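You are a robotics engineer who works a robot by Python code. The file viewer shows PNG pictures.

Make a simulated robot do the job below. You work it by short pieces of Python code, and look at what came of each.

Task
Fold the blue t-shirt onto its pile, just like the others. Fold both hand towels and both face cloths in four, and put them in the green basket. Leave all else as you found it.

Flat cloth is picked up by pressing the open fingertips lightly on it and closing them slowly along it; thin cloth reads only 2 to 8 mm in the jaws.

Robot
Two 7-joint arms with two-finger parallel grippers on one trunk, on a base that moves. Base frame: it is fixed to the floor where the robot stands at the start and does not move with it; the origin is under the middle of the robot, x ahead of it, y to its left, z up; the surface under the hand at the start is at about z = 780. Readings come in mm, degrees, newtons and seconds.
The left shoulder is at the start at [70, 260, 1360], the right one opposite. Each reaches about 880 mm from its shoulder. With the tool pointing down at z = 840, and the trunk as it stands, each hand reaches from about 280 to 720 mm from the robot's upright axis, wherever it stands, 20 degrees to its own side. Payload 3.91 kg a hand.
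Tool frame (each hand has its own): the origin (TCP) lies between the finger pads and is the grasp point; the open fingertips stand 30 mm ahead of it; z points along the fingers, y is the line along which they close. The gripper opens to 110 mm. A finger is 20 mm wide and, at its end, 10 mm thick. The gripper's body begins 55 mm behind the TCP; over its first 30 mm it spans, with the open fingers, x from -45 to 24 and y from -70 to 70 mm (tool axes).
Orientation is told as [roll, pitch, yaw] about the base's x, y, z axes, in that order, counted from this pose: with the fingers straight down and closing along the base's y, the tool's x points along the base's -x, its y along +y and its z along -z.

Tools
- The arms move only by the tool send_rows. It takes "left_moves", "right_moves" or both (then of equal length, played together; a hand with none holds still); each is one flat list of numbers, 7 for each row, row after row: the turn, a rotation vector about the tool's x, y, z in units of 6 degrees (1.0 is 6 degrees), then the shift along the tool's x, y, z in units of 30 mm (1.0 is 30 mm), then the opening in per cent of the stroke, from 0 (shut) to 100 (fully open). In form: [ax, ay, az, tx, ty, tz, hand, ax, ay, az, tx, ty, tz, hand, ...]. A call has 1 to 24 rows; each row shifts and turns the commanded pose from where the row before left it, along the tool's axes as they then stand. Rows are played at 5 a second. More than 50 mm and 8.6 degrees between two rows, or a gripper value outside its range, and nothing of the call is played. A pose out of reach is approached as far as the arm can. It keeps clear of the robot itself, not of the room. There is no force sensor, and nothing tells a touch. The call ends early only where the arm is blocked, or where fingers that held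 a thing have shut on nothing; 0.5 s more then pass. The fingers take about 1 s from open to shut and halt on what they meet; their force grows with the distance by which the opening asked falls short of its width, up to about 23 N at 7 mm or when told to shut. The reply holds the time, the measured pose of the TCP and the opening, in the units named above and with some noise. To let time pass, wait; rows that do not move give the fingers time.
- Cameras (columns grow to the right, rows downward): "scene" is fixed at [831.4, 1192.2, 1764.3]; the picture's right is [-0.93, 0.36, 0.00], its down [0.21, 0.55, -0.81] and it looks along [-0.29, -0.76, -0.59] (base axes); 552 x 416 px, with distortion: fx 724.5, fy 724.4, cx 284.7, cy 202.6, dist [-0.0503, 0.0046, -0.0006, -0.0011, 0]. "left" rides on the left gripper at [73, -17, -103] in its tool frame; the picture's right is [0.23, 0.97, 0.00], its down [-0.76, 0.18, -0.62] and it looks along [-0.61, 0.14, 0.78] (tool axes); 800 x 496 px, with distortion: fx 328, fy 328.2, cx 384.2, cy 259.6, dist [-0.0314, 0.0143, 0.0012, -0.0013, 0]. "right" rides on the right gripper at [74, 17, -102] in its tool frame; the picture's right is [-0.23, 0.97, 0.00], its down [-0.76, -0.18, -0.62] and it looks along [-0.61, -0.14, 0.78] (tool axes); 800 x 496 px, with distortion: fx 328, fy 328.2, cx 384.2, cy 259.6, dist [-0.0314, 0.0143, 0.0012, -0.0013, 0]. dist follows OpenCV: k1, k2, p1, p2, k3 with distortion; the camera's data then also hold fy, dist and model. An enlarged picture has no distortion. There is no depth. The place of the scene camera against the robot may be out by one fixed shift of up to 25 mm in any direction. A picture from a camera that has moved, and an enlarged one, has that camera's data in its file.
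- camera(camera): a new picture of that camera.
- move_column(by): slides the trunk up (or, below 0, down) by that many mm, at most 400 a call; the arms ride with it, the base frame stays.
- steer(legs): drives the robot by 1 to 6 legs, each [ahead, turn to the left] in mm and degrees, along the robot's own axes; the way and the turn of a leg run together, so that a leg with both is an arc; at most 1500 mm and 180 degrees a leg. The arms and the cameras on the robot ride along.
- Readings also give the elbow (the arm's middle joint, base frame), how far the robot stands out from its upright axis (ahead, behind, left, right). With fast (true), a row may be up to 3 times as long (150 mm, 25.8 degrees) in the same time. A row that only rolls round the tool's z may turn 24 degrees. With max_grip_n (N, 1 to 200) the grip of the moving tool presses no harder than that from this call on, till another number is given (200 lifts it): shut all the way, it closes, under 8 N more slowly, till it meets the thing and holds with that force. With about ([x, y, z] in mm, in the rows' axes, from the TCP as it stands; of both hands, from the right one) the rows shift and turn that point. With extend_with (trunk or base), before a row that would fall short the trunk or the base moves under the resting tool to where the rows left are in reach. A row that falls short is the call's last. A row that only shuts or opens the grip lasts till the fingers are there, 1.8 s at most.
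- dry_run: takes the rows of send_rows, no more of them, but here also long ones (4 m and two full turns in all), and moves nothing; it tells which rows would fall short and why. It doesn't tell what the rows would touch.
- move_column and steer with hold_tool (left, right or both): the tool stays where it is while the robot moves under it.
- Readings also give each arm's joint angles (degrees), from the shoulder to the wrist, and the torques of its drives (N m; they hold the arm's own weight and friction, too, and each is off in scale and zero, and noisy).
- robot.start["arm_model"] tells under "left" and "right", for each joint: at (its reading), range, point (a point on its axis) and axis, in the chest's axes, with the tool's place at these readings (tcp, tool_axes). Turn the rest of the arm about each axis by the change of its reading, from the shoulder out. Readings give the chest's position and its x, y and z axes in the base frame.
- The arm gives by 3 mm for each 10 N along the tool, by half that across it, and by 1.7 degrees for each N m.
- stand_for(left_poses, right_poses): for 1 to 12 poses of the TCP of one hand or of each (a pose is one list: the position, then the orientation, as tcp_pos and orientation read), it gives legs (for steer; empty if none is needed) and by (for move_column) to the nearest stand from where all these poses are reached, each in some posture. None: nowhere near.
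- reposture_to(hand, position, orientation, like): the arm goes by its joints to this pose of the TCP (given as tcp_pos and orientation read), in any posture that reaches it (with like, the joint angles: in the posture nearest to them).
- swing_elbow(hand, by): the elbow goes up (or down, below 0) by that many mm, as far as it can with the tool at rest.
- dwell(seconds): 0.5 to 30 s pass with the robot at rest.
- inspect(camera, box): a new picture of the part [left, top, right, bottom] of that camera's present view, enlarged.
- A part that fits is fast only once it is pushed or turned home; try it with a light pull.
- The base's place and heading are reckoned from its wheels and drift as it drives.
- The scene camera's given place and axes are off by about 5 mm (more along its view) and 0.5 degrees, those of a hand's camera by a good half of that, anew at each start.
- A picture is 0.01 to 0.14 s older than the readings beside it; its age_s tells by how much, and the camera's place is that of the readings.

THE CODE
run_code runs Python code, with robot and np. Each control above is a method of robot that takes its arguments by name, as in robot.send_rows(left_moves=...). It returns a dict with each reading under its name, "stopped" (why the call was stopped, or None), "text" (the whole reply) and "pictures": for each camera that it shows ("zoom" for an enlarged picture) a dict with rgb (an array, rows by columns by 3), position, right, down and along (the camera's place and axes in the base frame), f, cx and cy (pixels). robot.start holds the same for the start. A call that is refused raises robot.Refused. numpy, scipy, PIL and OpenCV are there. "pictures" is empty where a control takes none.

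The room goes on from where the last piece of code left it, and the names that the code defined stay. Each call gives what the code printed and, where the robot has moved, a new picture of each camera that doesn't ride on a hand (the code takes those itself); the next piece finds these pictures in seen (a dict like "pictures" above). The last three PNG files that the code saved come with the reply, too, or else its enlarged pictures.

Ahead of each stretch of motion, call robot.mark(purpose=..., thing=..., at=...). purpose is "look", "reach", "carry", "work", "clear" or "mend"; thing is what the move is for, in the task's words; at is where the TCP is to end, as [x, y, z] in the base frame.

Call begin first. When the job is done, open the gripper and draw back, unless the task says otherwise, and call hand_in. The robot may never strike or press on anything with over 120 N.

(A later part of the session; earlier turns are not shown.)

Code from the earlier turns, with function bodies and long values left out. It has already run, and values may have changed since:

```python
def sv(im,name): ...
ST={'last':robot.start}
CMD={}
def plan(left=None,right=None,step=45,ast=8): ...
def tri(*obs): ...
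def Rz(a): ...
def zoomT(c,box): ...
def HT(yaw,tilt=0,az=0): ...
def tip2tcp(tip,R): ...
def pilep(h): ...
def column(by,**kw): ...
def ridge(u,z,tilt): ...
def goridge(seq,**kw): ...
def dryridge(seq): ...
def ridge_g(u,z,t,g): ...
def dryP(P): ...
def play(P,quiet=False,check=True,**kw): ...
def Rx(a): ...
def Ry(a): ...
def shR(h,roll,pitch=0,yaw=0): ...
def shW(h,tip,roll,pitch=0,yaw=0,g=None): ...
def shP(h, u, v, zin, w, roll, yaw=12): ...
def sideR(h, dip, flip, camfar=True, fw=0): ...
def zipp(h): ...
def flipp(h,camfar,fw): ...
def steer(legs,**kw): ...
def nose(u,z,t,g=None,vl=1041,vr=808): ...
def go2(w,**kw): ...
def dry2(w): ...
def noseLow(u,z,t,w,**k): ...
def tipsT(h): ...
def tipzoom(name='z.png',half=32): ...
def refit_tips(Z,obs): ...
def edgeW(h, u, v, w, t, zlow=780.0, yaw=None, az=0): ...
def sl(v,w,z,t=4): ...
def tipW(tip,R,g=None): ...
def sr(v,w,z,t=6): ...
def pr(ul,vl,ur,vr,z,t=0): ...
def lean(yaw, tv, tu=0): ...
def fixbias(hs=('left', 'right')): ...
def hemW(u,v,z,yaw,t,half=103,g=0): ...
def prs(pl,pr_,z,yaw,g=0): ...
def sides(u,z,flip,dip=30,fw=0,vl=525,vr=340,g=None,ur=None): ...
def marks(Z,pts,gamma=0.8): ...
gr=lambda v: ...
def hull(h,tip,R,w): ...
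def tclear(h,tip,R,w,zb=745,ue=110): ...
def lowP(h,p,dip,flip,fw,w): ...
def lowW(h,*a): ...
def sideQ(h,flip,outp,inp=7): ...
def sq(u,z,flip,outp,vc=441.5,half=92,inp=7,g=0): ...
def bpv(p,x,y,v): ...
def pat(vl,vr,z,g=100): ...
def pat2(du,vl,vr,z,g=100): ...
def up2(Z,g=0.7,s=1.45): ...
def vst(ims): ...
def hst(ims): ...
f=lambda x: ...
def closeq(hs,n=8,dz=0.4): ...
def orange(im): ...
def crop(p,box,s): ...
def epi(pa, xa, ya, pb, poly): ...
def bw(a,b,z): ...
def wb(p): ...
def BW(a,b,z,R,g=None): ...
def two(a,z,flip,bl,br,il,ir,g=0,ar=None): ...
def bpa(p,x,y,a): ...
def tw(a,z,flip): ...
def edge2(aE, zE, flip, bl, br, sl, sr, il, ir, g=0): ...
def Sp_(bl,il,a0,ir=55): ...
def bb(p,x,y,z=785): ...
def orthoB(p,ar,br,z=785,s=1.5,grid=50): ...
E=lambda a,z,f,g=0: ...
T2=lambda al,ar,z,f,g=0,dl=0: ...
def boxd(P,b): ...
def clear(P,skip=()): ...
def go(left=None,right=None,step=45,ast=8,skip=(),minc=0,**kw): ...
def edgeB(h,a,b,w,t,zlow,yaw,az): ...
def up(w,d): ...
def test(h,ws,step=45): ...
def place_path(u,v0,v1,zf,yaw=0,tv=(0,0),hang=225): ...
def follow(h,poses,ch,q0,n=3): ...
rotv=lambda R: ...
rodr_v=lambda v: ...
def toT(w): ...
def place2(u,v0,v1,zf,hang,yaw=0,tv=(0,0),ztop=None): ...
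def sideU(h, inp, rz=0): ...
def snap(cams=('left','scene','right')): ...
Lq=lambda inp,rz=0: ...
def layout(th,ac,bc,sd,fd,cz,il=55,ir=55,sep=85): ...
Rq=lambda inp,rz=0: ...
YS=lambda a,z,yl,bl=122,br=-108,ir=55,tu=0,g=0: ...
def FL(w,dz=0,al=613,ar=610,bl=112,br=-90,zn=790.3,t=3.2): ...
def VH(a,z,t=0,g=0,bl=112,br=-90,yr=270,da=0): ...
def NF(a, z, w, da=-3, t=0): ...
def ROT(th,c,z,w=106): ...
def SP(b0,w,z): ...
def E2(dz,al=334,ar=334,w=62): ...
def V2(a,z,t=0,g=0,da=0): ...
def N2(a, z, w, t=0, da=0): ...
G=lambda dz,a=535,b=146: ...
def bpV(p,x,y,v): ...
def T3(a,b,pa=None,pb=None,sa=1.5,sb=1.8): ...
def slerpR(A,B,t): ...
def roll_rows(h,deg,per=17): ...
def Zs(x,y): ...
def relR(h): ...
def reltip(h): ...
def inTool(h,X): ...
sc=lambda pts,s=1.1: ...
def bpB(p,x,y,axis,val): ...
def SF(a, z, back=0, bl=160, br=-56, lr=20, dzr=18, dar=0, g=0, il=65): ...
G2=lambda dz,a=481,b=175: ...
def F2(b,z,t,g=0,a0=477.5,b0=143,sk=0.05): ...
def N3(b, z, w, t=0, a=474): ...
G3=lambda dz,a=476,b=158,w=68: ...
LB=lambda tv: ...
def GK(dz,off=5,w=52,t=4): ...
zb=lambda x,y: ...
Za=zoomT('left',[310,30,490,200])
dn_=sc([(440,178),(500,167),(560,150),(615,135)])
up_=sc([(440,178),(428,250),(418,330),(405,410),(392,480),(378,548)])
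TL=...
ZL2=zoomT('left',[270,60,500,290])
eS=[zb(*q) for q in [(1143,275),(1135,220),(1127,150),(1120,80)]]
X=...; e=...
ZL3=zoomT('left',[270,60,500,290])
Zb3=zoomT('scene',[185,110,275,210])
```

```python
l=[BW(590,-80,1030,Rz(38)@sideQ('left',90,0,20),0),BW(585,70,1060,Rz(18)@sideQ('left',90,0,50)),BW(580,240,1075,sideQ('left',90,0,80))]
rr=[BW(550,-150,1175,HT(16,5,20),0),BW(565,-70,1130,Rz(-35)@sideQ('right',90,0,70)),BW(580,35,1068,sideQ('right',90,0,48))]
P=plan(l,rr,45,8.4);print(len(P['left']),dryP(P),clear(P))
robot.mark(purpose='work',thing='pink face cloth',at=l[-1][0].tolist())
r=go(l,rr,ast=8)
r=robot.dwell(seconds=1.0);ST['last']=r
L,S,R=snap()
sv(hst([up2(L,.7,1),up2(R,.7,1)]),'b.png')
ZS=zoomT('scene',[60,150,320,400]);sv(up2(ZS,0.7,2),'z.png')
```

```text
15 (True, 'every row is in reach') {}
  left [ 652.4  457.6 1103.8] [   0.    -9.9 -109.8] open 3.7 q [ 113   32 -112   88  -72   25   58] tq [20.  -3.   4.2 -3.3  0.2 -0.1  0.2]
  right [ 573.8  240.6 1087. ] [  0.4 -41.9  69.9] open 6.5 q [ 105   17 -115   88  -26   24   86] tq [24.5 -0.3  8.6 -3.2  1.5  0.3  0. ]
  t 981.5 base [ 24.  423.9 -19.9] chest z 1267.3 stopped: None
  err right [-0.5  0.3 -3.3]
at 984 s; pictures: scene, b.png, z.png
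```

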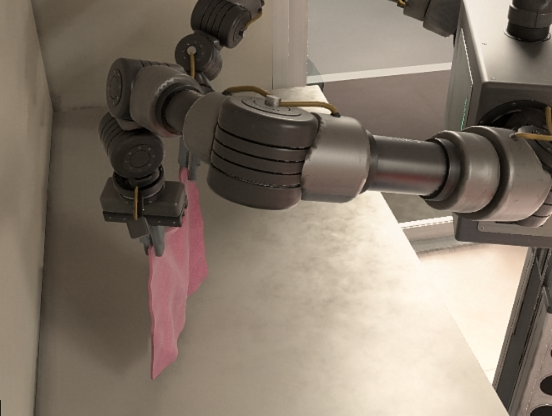

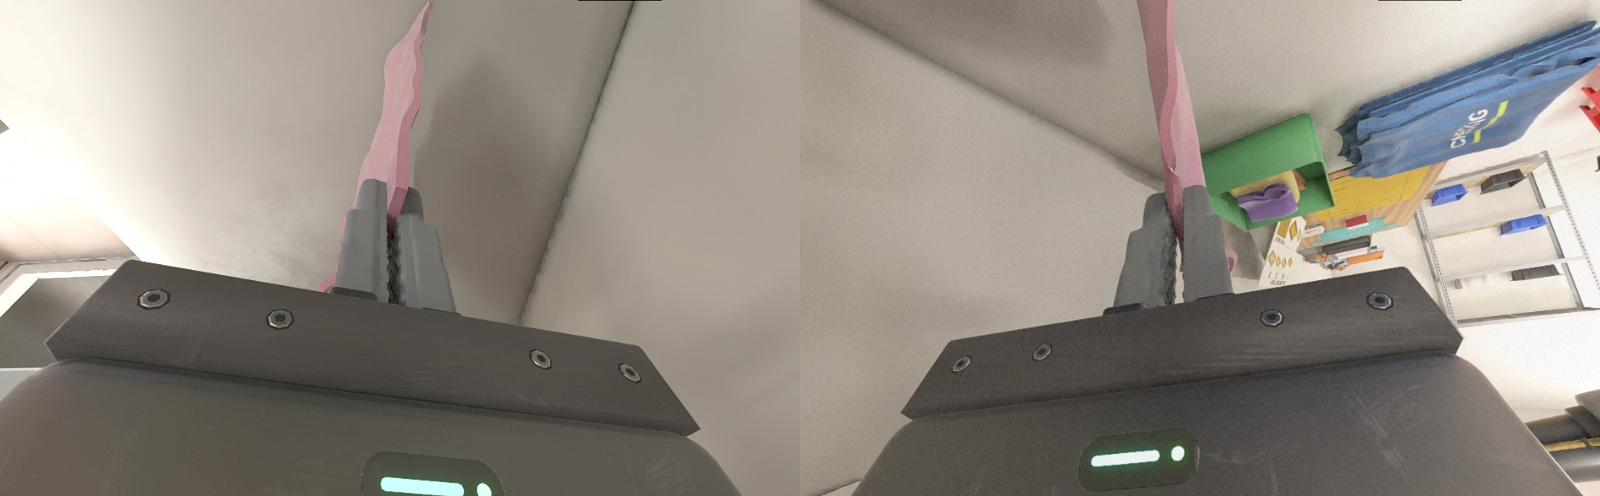

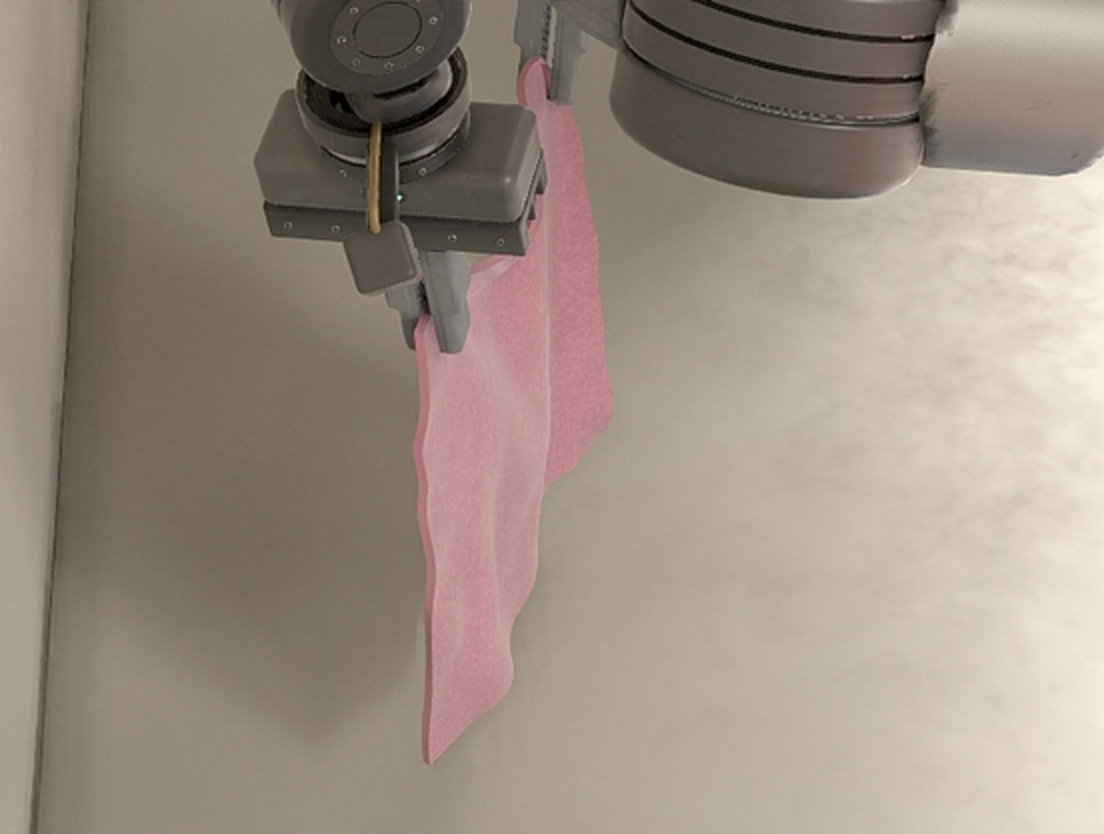

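```python
X,e=tri((ZS,429/2,763/2),(L,431,2));print('C',wb(X).round(),e)
print('Kb',[bpB(ZS,612/2,420/2,1,b) for b in (0,20,40)])
print('top edge',[bpB(ZS,535/2,225/2,2,z) for z in (1090,1080,1070)],[bpB(ZS,490/2,268/2,2,z) for z in (1095,1085)])
Zk=zoomT('right',[410,130,530,240]);sv(up2(Zk,.8,1.6)[::-1,::-1].copy(),'b.png')
print(np.array(ST['last']['right_tcp_pos'])-CMD['right'][0],np.array(ST['last']['left_tcp_pos'])-CMD['left'][0])
```

```text
C [602. 277. 821.] [0.3, 0.3]
Kb [array([566.,   0., 811.]), array([561.,  20., 829.]), array([555.,  40., 847.])]
top edge [array([ 549.,  173., 1090.]), array([ 553.,  161., 1080.]), array([ 557.,  148., 1070.])] [array([ 560.,  214., 1095.]), array([ 564.,  202., 1085.])]
[-0.4  0.2 -3.3] [-0.1  0.9 -0.8]
at 984 s; pictures: b.png
```

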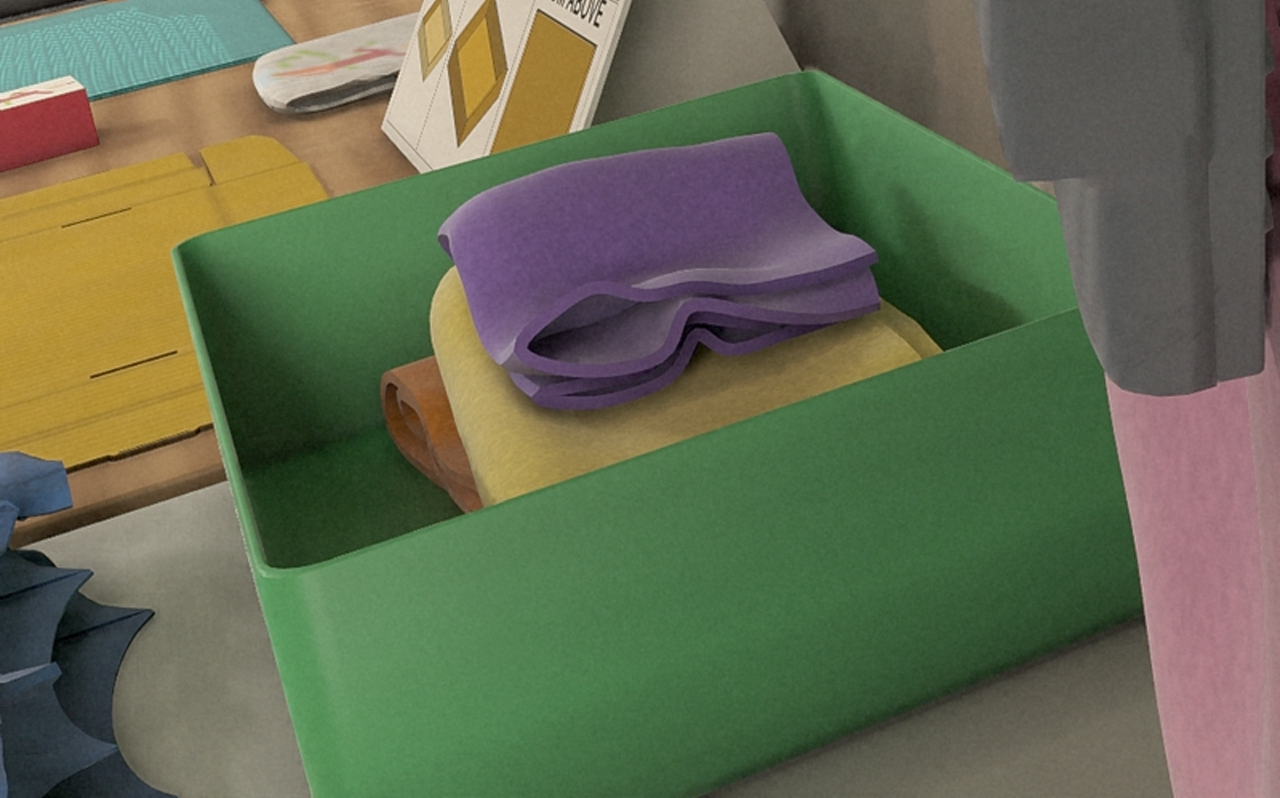

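```python
fixbias()
def SG(a,z,back=0,bl=246,br=30,il=80,ir=48,dzr=-4,dar=0,g=0):
    return BW(a,bl,z,Ry(back)@sideQ('left',90,0,il),g),BW(a+dar,br,z+dzr,Ry(back)@sideQ('right',90,0,ir),g)
seq=[SG(572,1058),SG(537,1025),SG(472,963),SG(387,882,ir=52)]
fin=[SG(432,885,5,ir=55),SG(480,862,12,ir=58),SG(510,826,18,ir=62,dar=-8),SG(519,798,22,ir=64,dar=-8,dzr=2)]
P=plan([a for a,b in seq+fin],[b for a,b in seq+fin],40);ok,t=dryP(P);print(len(P['left']),t[:260],clear(P))
if ok:
    r=go2(seq,step=32)
    L,S,R=snap()
    sv(hst([up2(L,.7,1),up2(R,.7,1)]),'b.png')
    ZS=zoomT('scene',[130,230,350,416]);sv(up2(ZS,0.7,2),'z.png')
```

```text
16 every row is in reach {}
  left [472.5 528.3 910.9] [   0.    -9.9 -109.8] open 3.7 q [  92   46 -116  128  -59  -12   77] tq [15.8  0.8  3.6  0.2  0.1 -0.1  0.2]
  right [391.3 302.6 902.6] [  0.  -38.2  70.1] open 6.5 q [  87   18 -123  117  -20  -17   83] tq [19.3 -1.2  7.4  1.   1.3  0.4 -0. ]
  t 986.4 base [ 24.  423.9 -19.9] chest z 1266.4 stopped: None
at 987 s; pictures: scene, b.png, z.png
```

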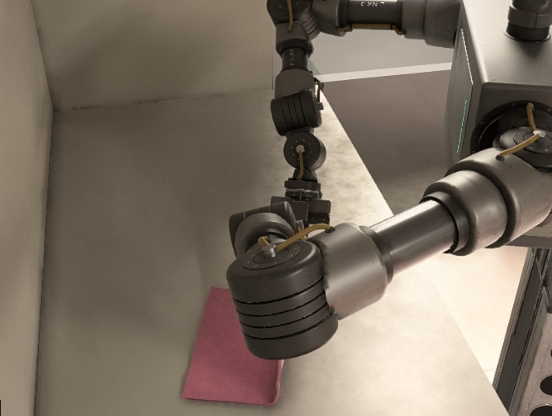

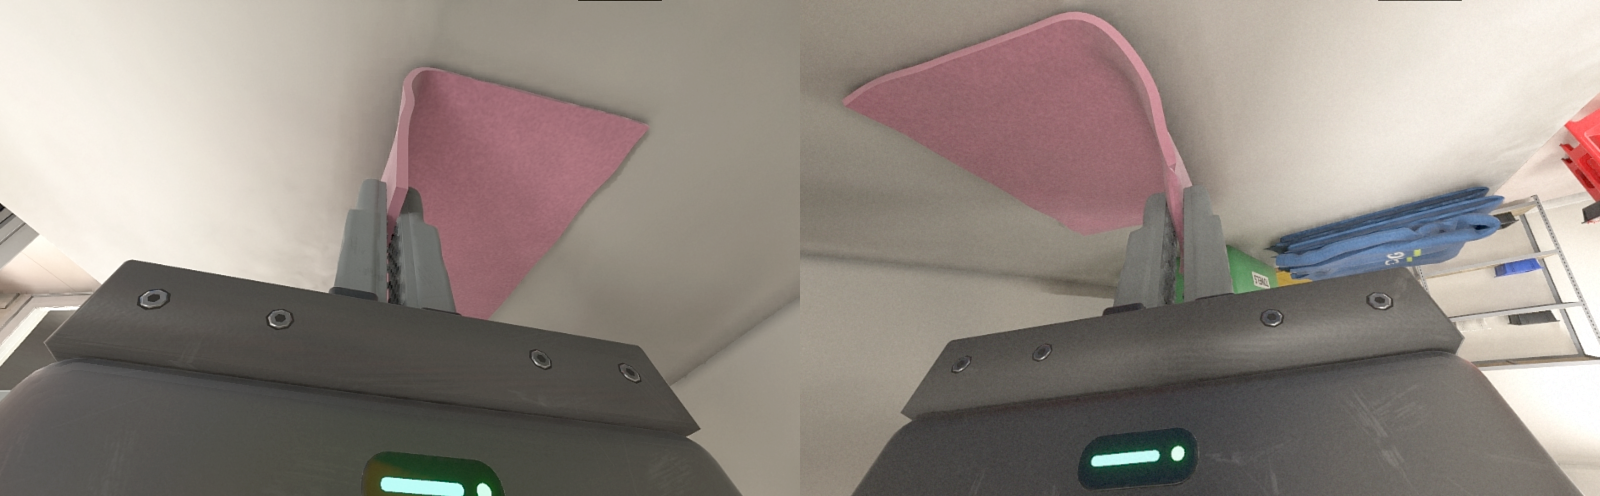

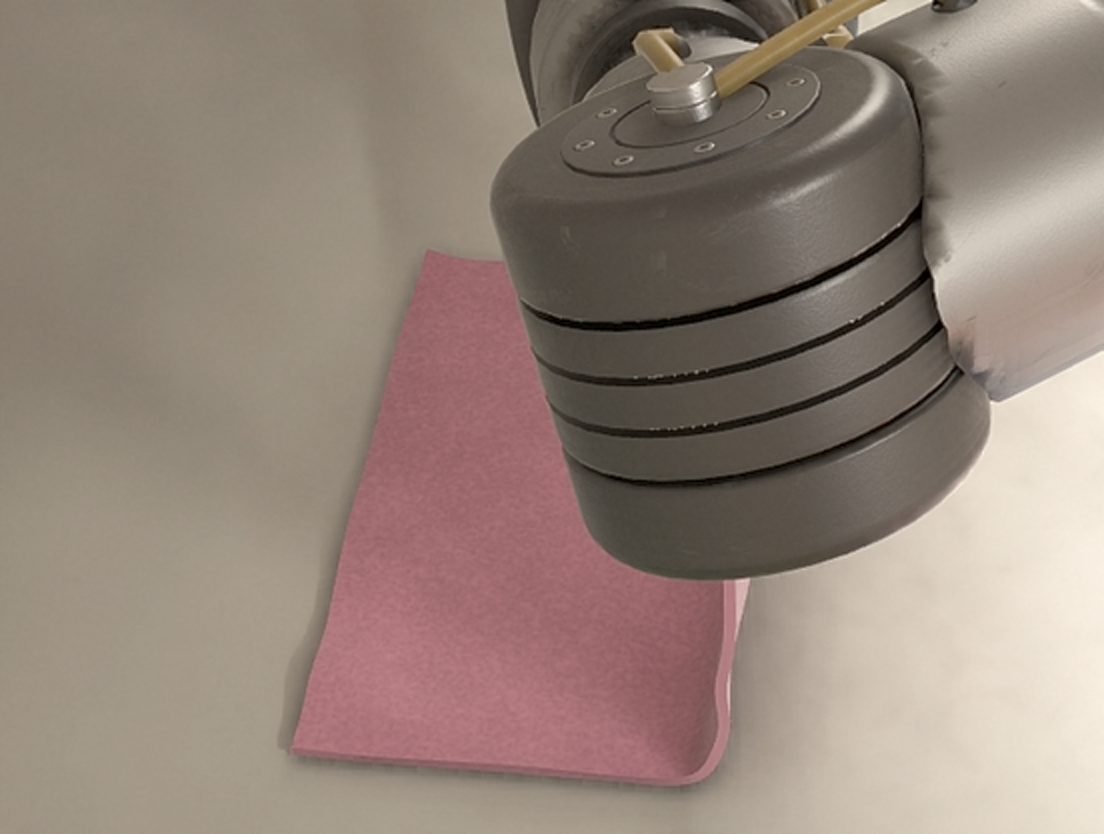

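```python
print('C',bb(L,647,127,784.5),bb(ZS,292/2,747/2,784.5),bb(R,285,235,784.5))
X,e=tri((ZS,428/2,250/2),(R,45,104));print('Kb',wb(X).round(),e,bb(R,45,104,784.5))
print('mid',bb(L,490,315,784.5),bb(L,570,225,784.5),bb(R,160,165,784.5))
print('side L',bb(L,440,71,784.5),'side R',bb(R,235,30,784.5))
print('Ka',[bpB(L,393,218,2,z) for z in (905,900)],[bpB(L,402,187,2,z) for z in (905,895,885)])
Za=zoomT('left',[330,130,460,260]);Zr=zoomT('right',[310,120,440,260]);sv(hst([up2(Za,.7,1),up2(Zr,.7,1)]),'b.png')
```

```text
C [552. 277. 784.] [555. 278. 784.] [551. 278. 784.]
Kb [556.   6. 790.] [1.1, 1.1] [562.  10. 784.]
mid [558.  40. 784.] [558. 188. 784.] [557.  82. 784.]
side L [409. 274. 784.] side R [439.   1. 784.]
Ka [array([388., 257., 905.]), array([388., 252., 900.])] [array([387., 271., 905.]), array([389., 264., 895.]), array([391., 257., 885.])]
at 987 s; pictures: b.png
```

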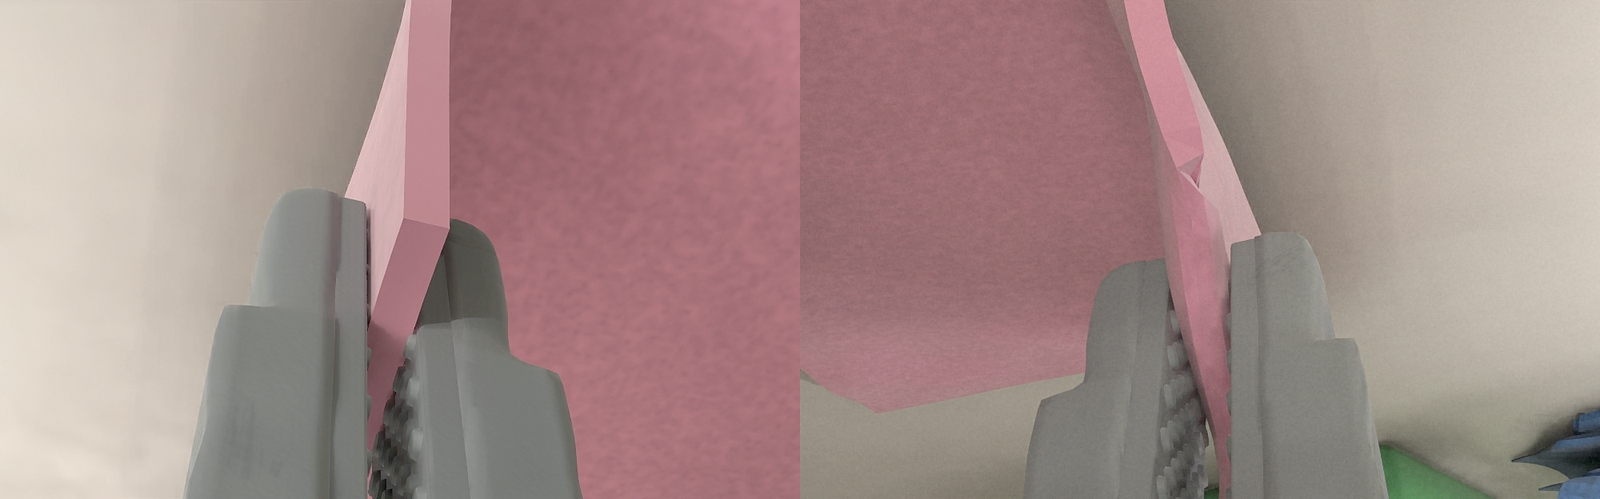

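```python
k=dict(bl=248.5,br=33)
fin=[SG(436,885,5,ir=54,bl=247,br=31),SG(486,862,12,ir=57,dar=-3,**k),SG(517,826,18,ir=60,dar=-6,dzr=-1,**k),SG(527,796,22,ir=62,dar=-6,dzr=2,**k)]
r=go2(fin,step=28,quiet=True)
rel=[SG(535,799,15,dar=-6,dzr=2,ir=64,g=20,**k),SG(545,801,7,dar=-6,dzr=2,ir=66,g=38,**k),SG(554,802,2,dar=-6,dzr=2,ir=68,g=54,**k)]
robot.mark(purpose='clear',thing='pink face cloth',at=rel[-1][0][0].tolist())
r=go2(rel,step=28)
L,S,R=snap()
sv(hst([up2(L,.7,1),up2(R,.7,1)]),'b.png')
ZS=zoomT('scene',[130,230,350,416]);sv(up2(ZS,0.7,2),'z.png')
```

```text
left [631.7 472.9 831.7] [  -1.9  -10.  -109.6] open 59.5 q [  84   30 -119   80  -52    8   52] tq [20.1  0.8  3.8 -1.8  0.2 -0.   0.2]
  right [547.4 256.9 832.7] [  2.2 -22.1  69.4] open 59.5 q [  85    0 -127   71  -32   14   78] tq [24.2 -0.4  7.  -2.6  0.9  0.4  0.1]
  t 990.5 base [ 24.  423.9 -19.9] chest z 1265.7 stopped: None
at 990 s; pictures: scene, b.png, z.png
```

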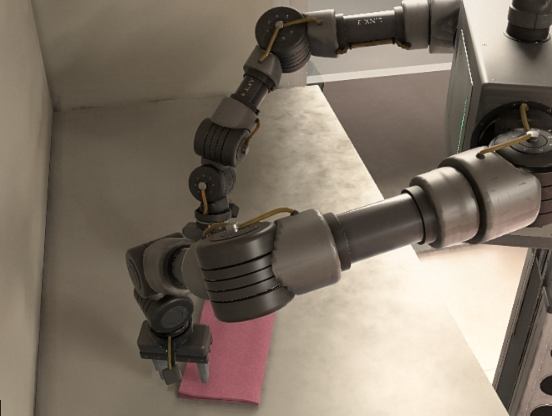

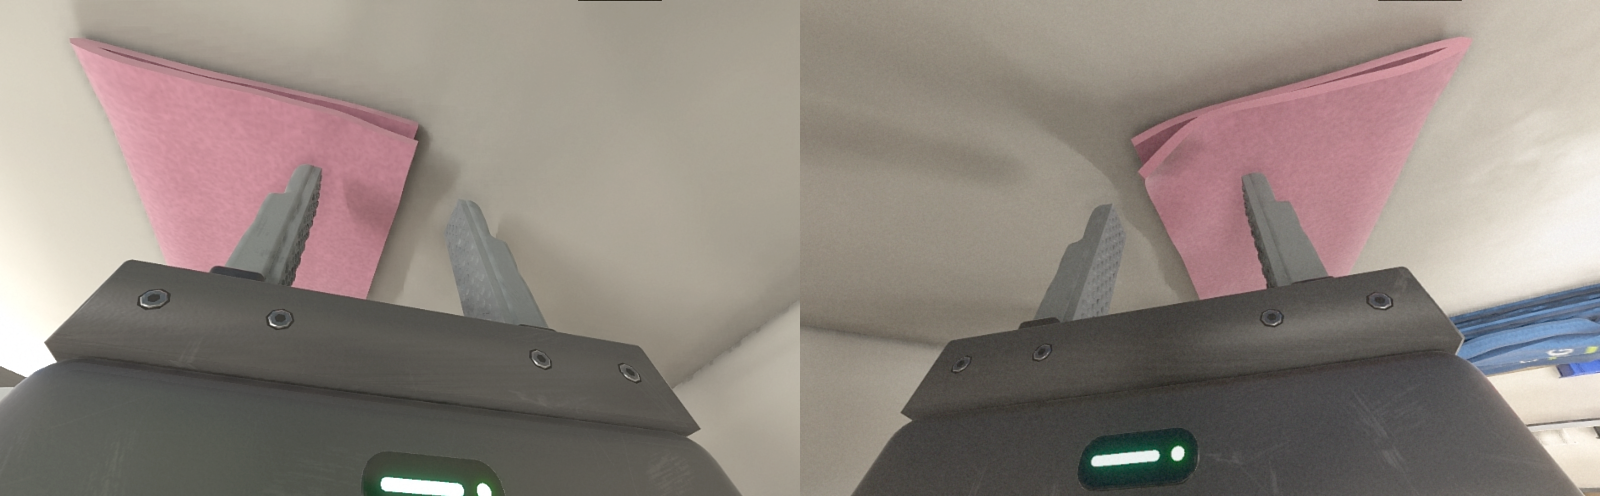

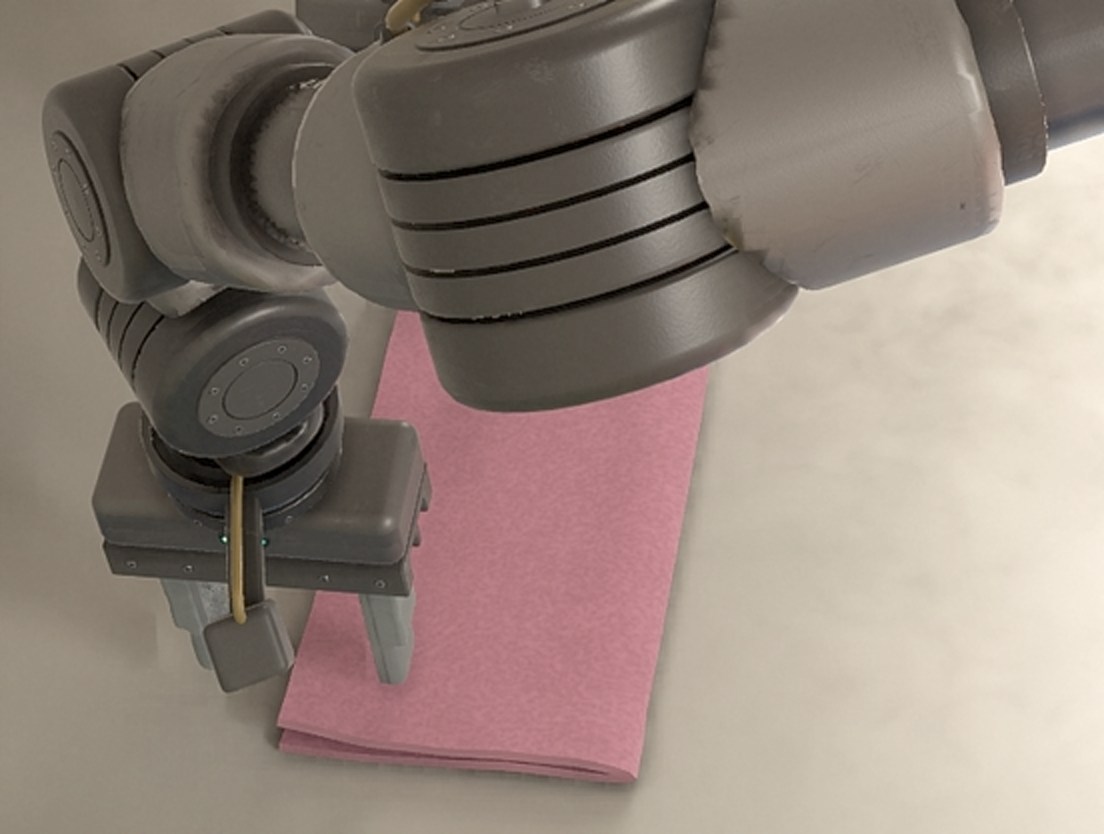

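```python
print('left edge',bb(L,418,124,784.5),bb(L,70,40,785),bb(L,250,85,785),'right edge',bb(R,332,140,784.5),bb(R,670,38,785))
Zr=zoomT('right',[300,80,460,230]);sv(up2(Zr,.7,1.4),'b.png')
```

```text
left edge [560. 278. 784.] [422. 275. 785.] [490. 276. 785.] right edge [561.   4. 784.] [426.  -3. 785.]
at 990 s; pictures: b.png
```

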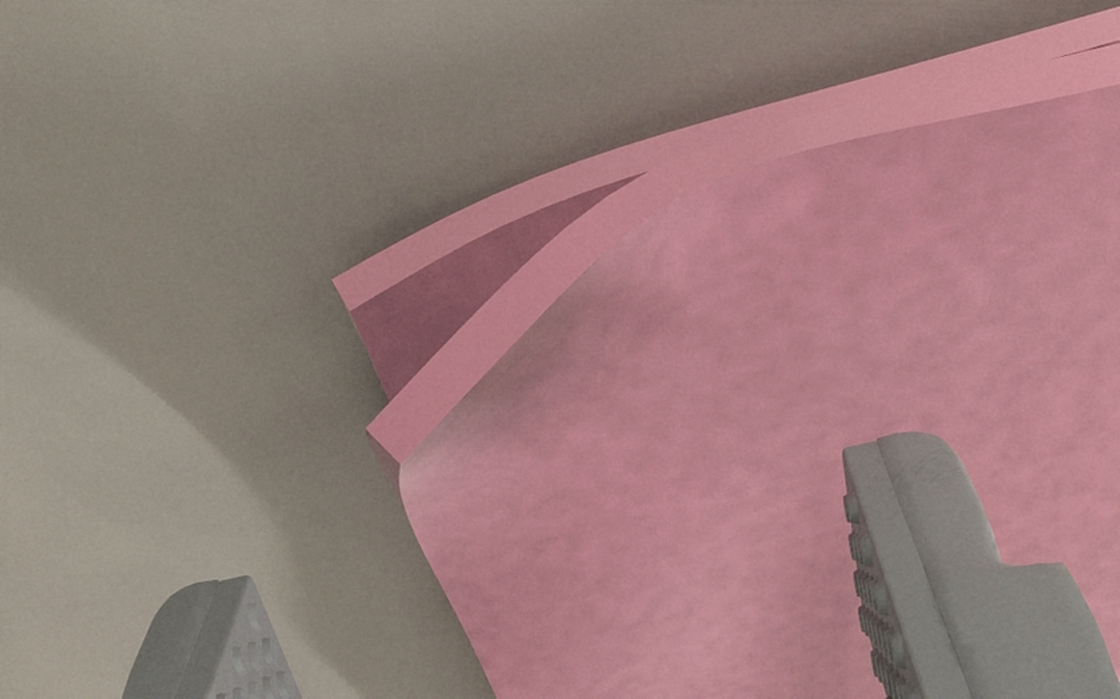

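```python
G2=lambda dz,a=491,b=283: up(edgeB('left',a,b,60,6,779.5,-180,-90),dz)
s1=SG(554,835,0,dar=-6,dzr=4,ir=70,g=54,**k)
l=[s1[0],BW(525,255,850,HT(-130,8,-90),54),G2(36)]
rr=[s1[1],BW(500,-100,900,HT(90,12,90),60),BW(430,-260,950,HT(90),70)]
P=plan(l,rr,45,8.4);print(len(P['left']),dryP(P),clear(P))
robot.mark(purpose='reach',thing='pink face cloth',at=G2(0)[0].tolist())
r=go(l,rr,ast=8.4)
L,S=snap(('left','scene'))
sv(orthoB(L,(390,600),(-30,330),787,3),'b.png')
```

```text
12 (True, 'every row is in reach') {}
  left [572.6 497.1 849. ] [  6.1   0.2 160.2] open 59.5 q [  90   35 -124  101  -51   -4  -26] tq [19.   0.   3.7 -0.8  0.1 -0.1  0.2]
  right [339.5  32.2 980.3] [-0.1  0.1 70.2] open 77.5 q [ 110   35 -126  125  -61    0   84] tq [19.3 -2.9  6.2 -1.3  0.1  0.1 -0. ]
  t 993.4 base [ 24.  423.9 -19.9] chest z 1265.1 stopped: None
at 993 s; pictures: scene, b.png
```

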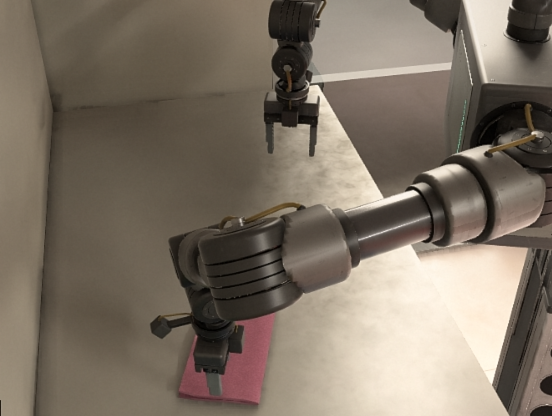

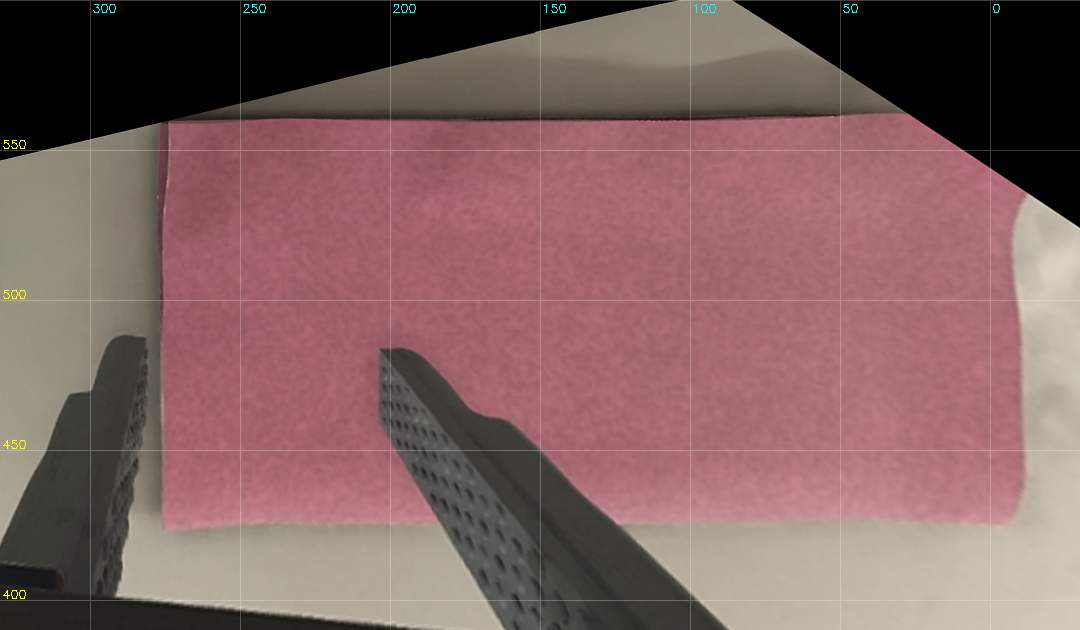

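```python
r=go([G2(10,492,282),G2(0.3,492,282),G2(0.3,492,282)],step=20,quiet=True)
r=closeq(('left',),8,2.5)
print(r['left_opening'])
if r['left_opening']>6:
    def F2(b,z,t,g=0,a=492): return BW(a,b,z,HT(-180,t,90),g)
    arc=[F2(262,803,-6),F2(240,845,-3),F2(198,872,2),F2(155,878,7),F2(118,864,12)]
    robot.mark(purpose='work',thing='pink face cloth',at=F2(85,806,18)[0].tolist())
    r=go(arc,step=32)
L,S=snap(('left','scene'))
ZS=zoomT('scene',[140,240,320,400]);sv(up2(ZS,0.7,2),'z.png');sv(hst([up2(L,.7,1),orthoB(L,(390,600),(-30,240),787,2.5)]),'b.png')
```

```text
left [572.4 494.8 819.2] [  6.    0.1 160.3] open 11.6 q [  86   33 -124   97  -49   -5  -28] tq [15.7  2.4  1.8 -1.  -0.4 -0.4  0.2]
  right [338.9  32.5 980.4] [-0.1  0.  70.2] open 77.5 q [ 110   35 -126  125  -61    0   84] tq [18.9 -2.3  7.2 -1.2  0.1  0.2 -0.1]
  t 998.2 base [ 24.  423.9 -19.9] chest z 1265.1 stopped: None
  err left [-1.3 -1.3  2.9]
11.6
  left [524.  360.6 893. ] [-12.2   0.1 160.2] open 9.9 q [  93    3 -121   92  -72    2   -2] tq [20.4  1.2  3.4 -1.6 -0.5 -0.2  0.2]
  right [339.7  32.4 980.3] [-0.1  0.1 70.2] open 77.5 q [ 110   35 -126  125  -61    0   84] tq [18.5 -1.8  6.8 -1.3  0.3  0.1 -0. ]
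  t 1000.6 base [ 24.  423.9 -19.9] chest z 1266.6 stopped: None
at 1001 s; pictures: scene, z.png, b.png
```

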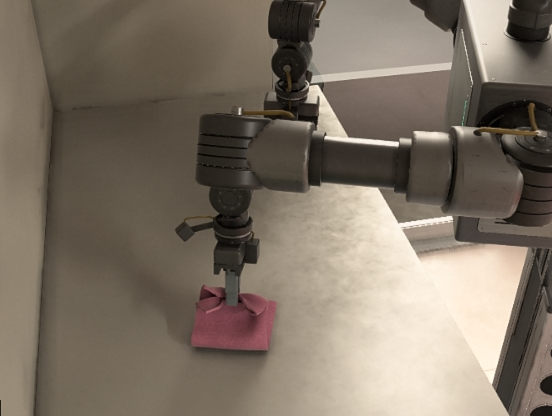

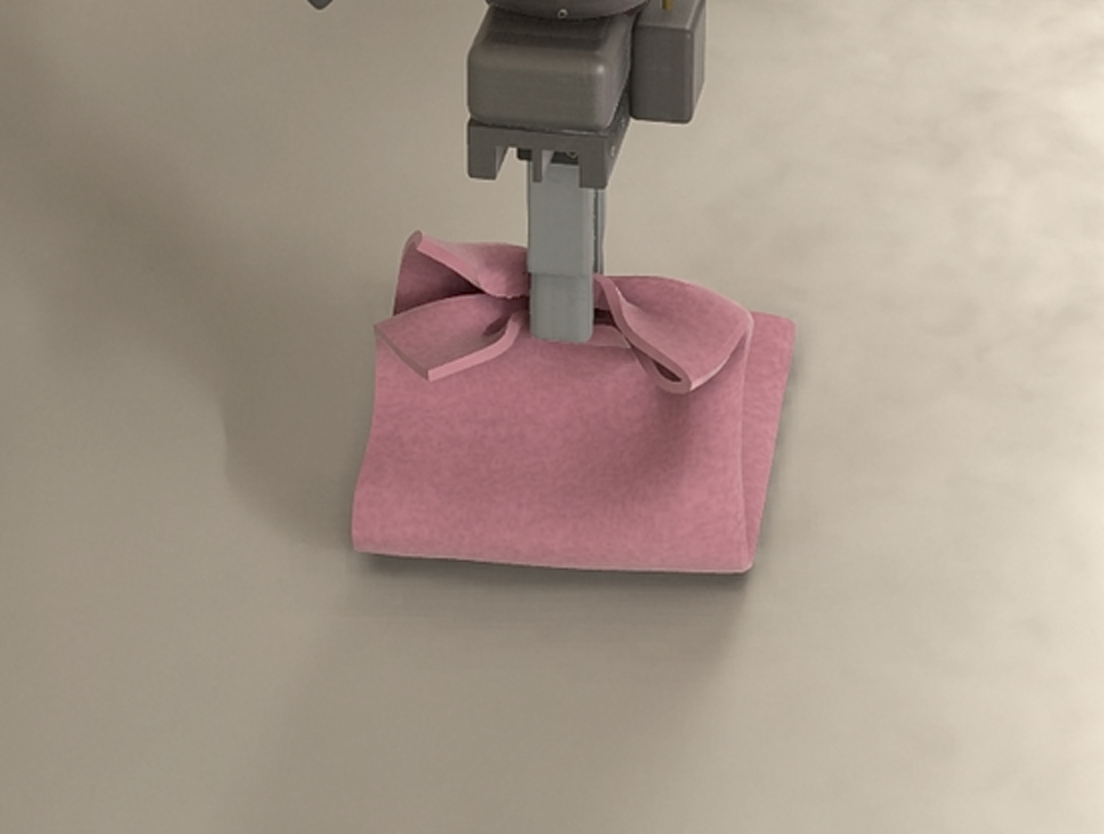

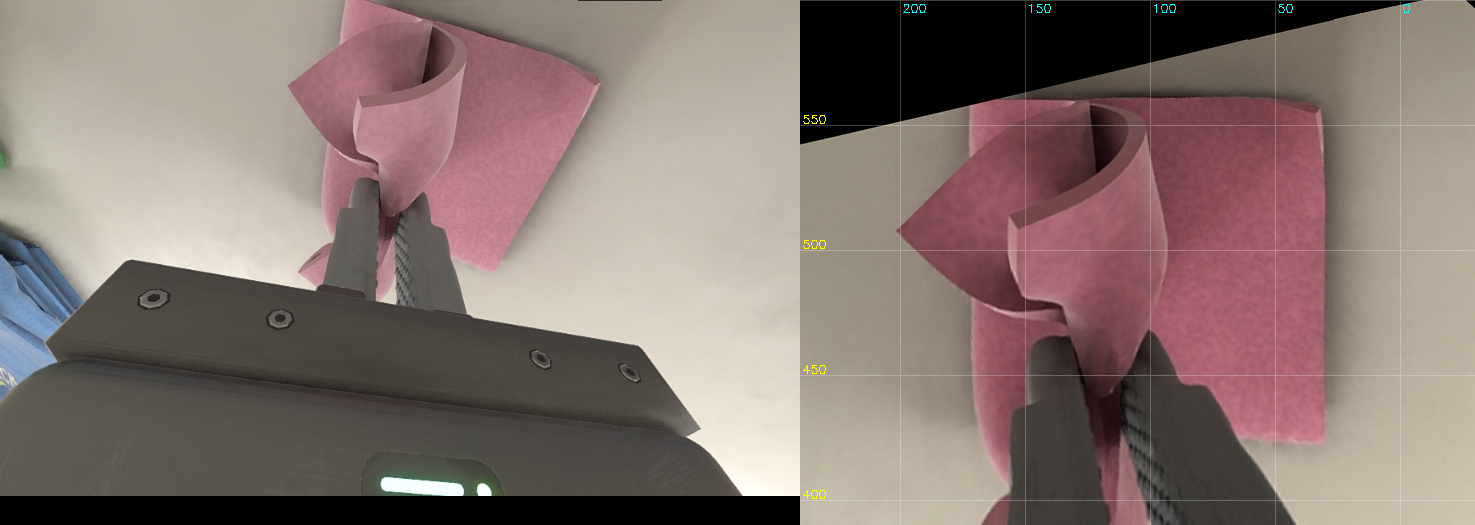

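```python
def N3(b,z,w,t=0,a=492):
    c=np.cos(np.radians(t));s=np.sin(np.radians(t))
    return BW(a,b-w/2*c,z-w/2*s,HT(-180,t,90),w/1.1)
ws=[F2(99,836,17),F2(90,815,20),F2(90,806,20),N3(95,808,22,15),N3(95,808,42,7),N3(95,808,62,2),N3(95,808,78,0)]
r=go(ws,step=25)
L,S=snap(('left','scene'))
ZS=zoomT('scene',[140,240,320,400]);sv(up2(ZS,0.7,2),'z.png');sv(hst([up2(L,.7,1),orthoB(L,(390,600),(-30,240),797,2.5)]),'b.png')
```

```text
left [505.8 308.5 837.4] [ -0.1   0.  160.2] open 77.9 q [  86    3 -120   86  -60   -2   -6] tq [19.9 -0.4  3.8 -1.8 -0.  -0.1  0.2]
  right [339.7  32.5 980.3] [-0.1  0.1 70.2] open 77.5 q [ 110   35 -126  125  -61    0   84] tq [18.7 -2.8  6.6 -1.2  0.2  0.2  0. ]
  t 1002.9 base [ 24.  423.9 -19.9] chest z 1266.3 stopped: None
at 1003 s; pictures: scene, z.png, b.png
```

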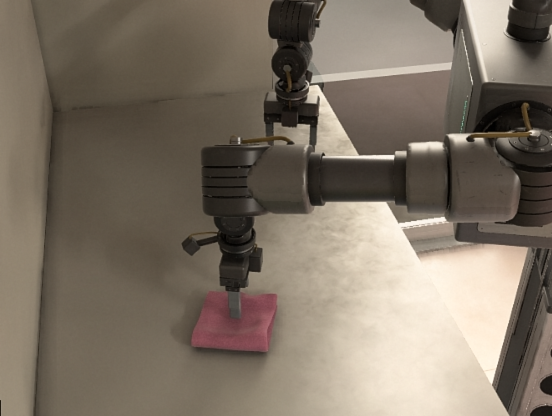

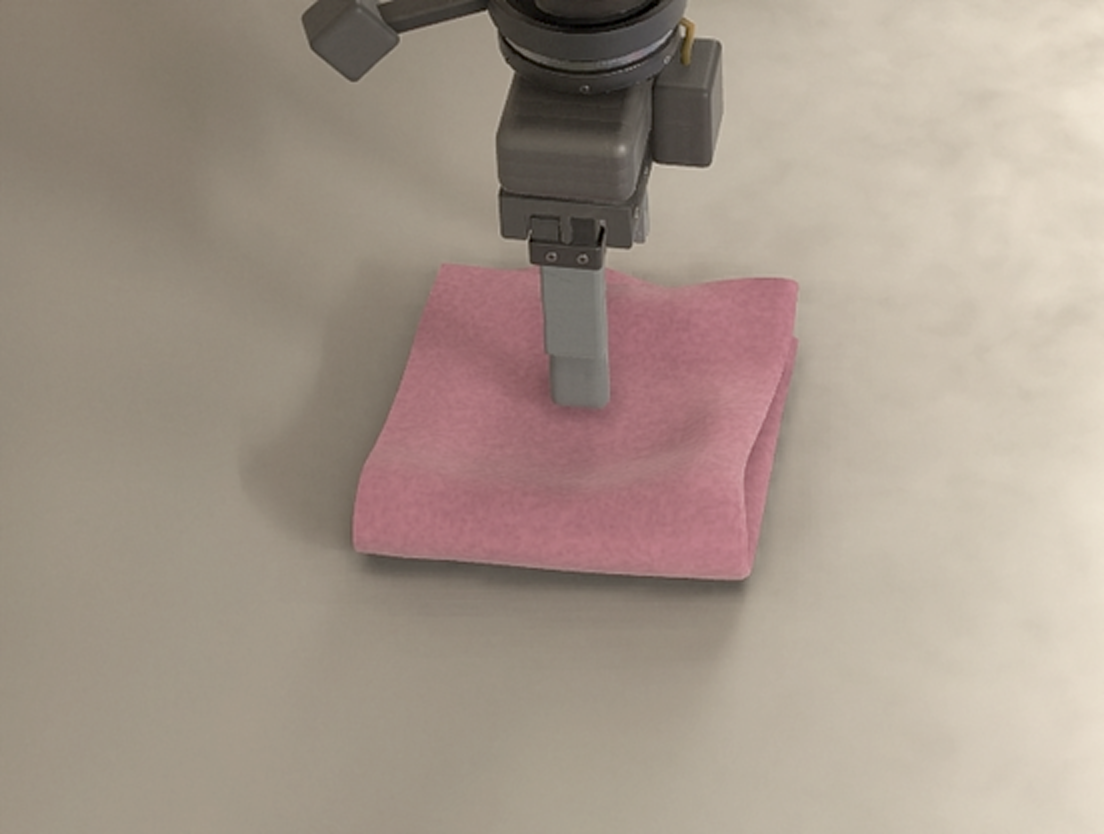

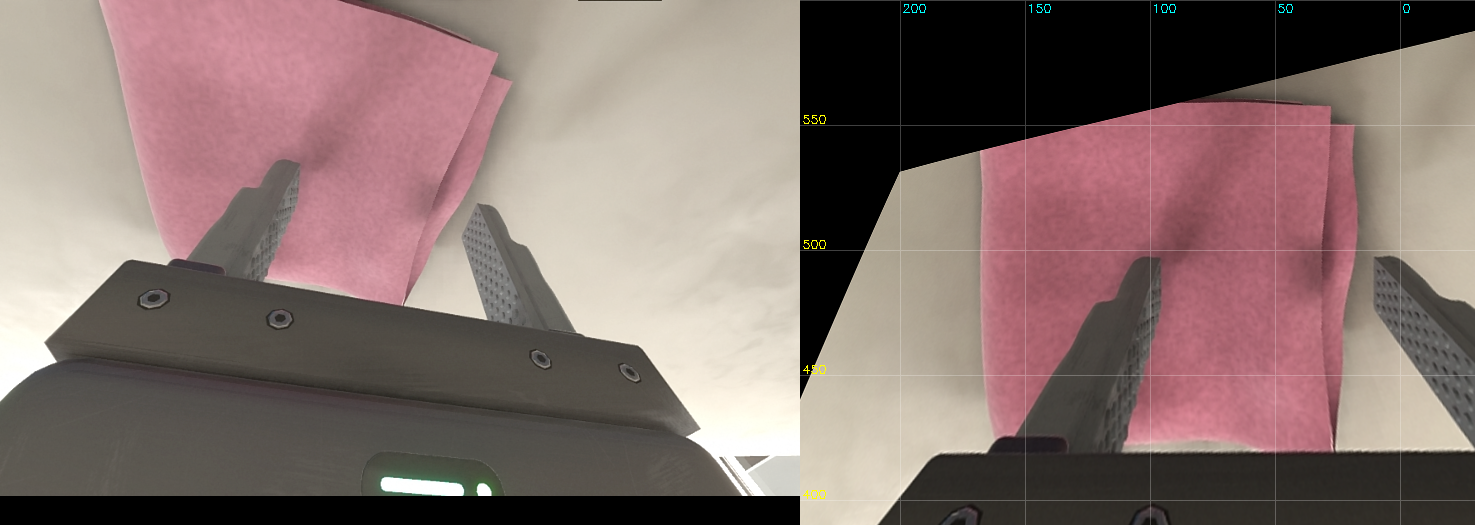

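```python
G3=lambda dz,a=492,b=173,w=56: up(edgeB('left',a,b,w,19,780.5,-180,-90),dz)
robot.mark(purpose='reach',thing='pink face cloth',at=G3(0)[0].tolist())
r=go([N3(99,832,74,0),BW(492,115,848,HT(-180,10,-90),58),G3(32),G3(12),G3(0),G3(0)],step=[36,36,36,22,14,14],quiet=True)
L,S=snap(('left','scene'))
ZS=zoomT('scene',[140,240,320,400]);sv(up2(ZS,0.7,2),'z.png');sv(up2(L,.7,1.3),'b.png');print(np.array(r['left_tcp_pos'])-CMD['left'][0])
```

```text
[-0.1  0.1 -0.3]
at 1005 s; pictures: scene, z.png, b.png
```

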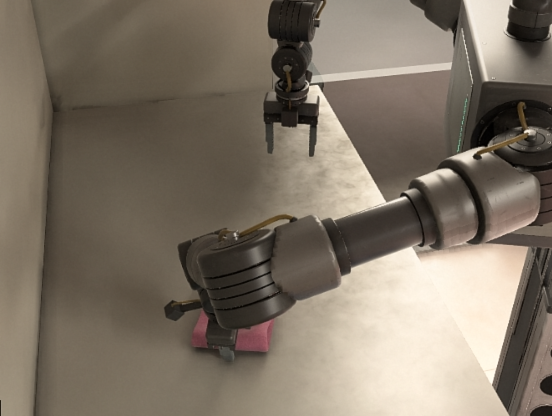

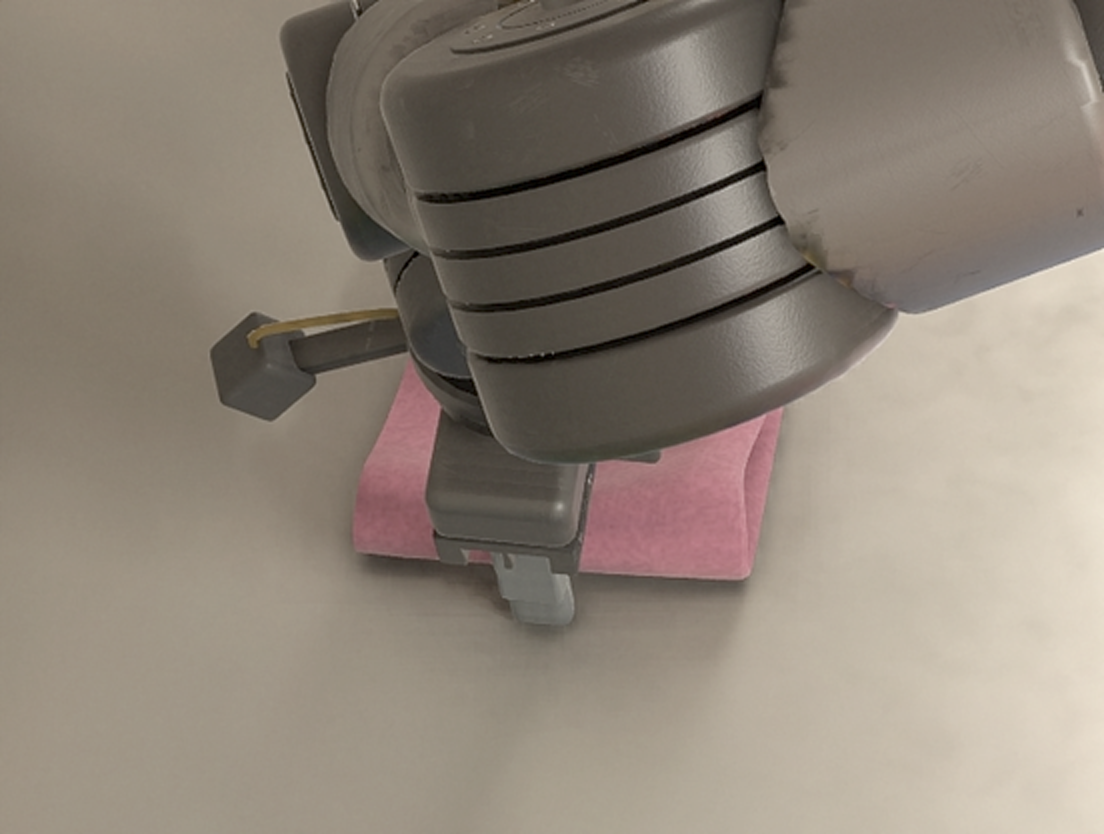

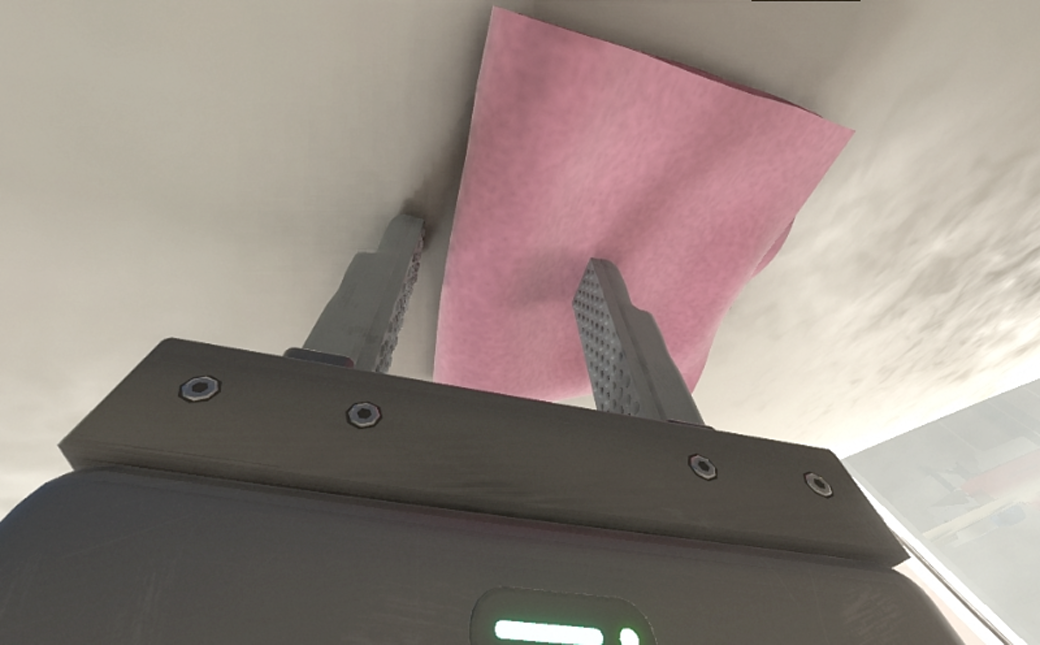

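```python
r=closeq(('left',),7,1.0)
L,S=snap(('left','scene'))
ZS=zoomT('scene',[140,240,320,400]);sv(up2(ZS,0.7,2),'z.png');sv(up2(L,.7,1.3),'b.png')
```

```text
left [539.8 402.9 824.1] [ 19.5   0.3 160.2] open 10.5 q [  82   30 -119   96  -40   -2  -27] tq [17.   2.3  2.8 -1.  -0.1 -0.4  0.2]
  right [339.5  32.5 980.5] [-0.1  0.1 70.2] open 77.5 q [ 110   35 -126  125  -61    0   84] tq [19.2 -2.4  6.7 -1.2  0.1  0.2  0. ]
  t 1008.1 base [ 24.  423.9 -19.9] chest z 1267.6 stopped: None
at 1008 s; pictures: scene, z.png, b.png
```

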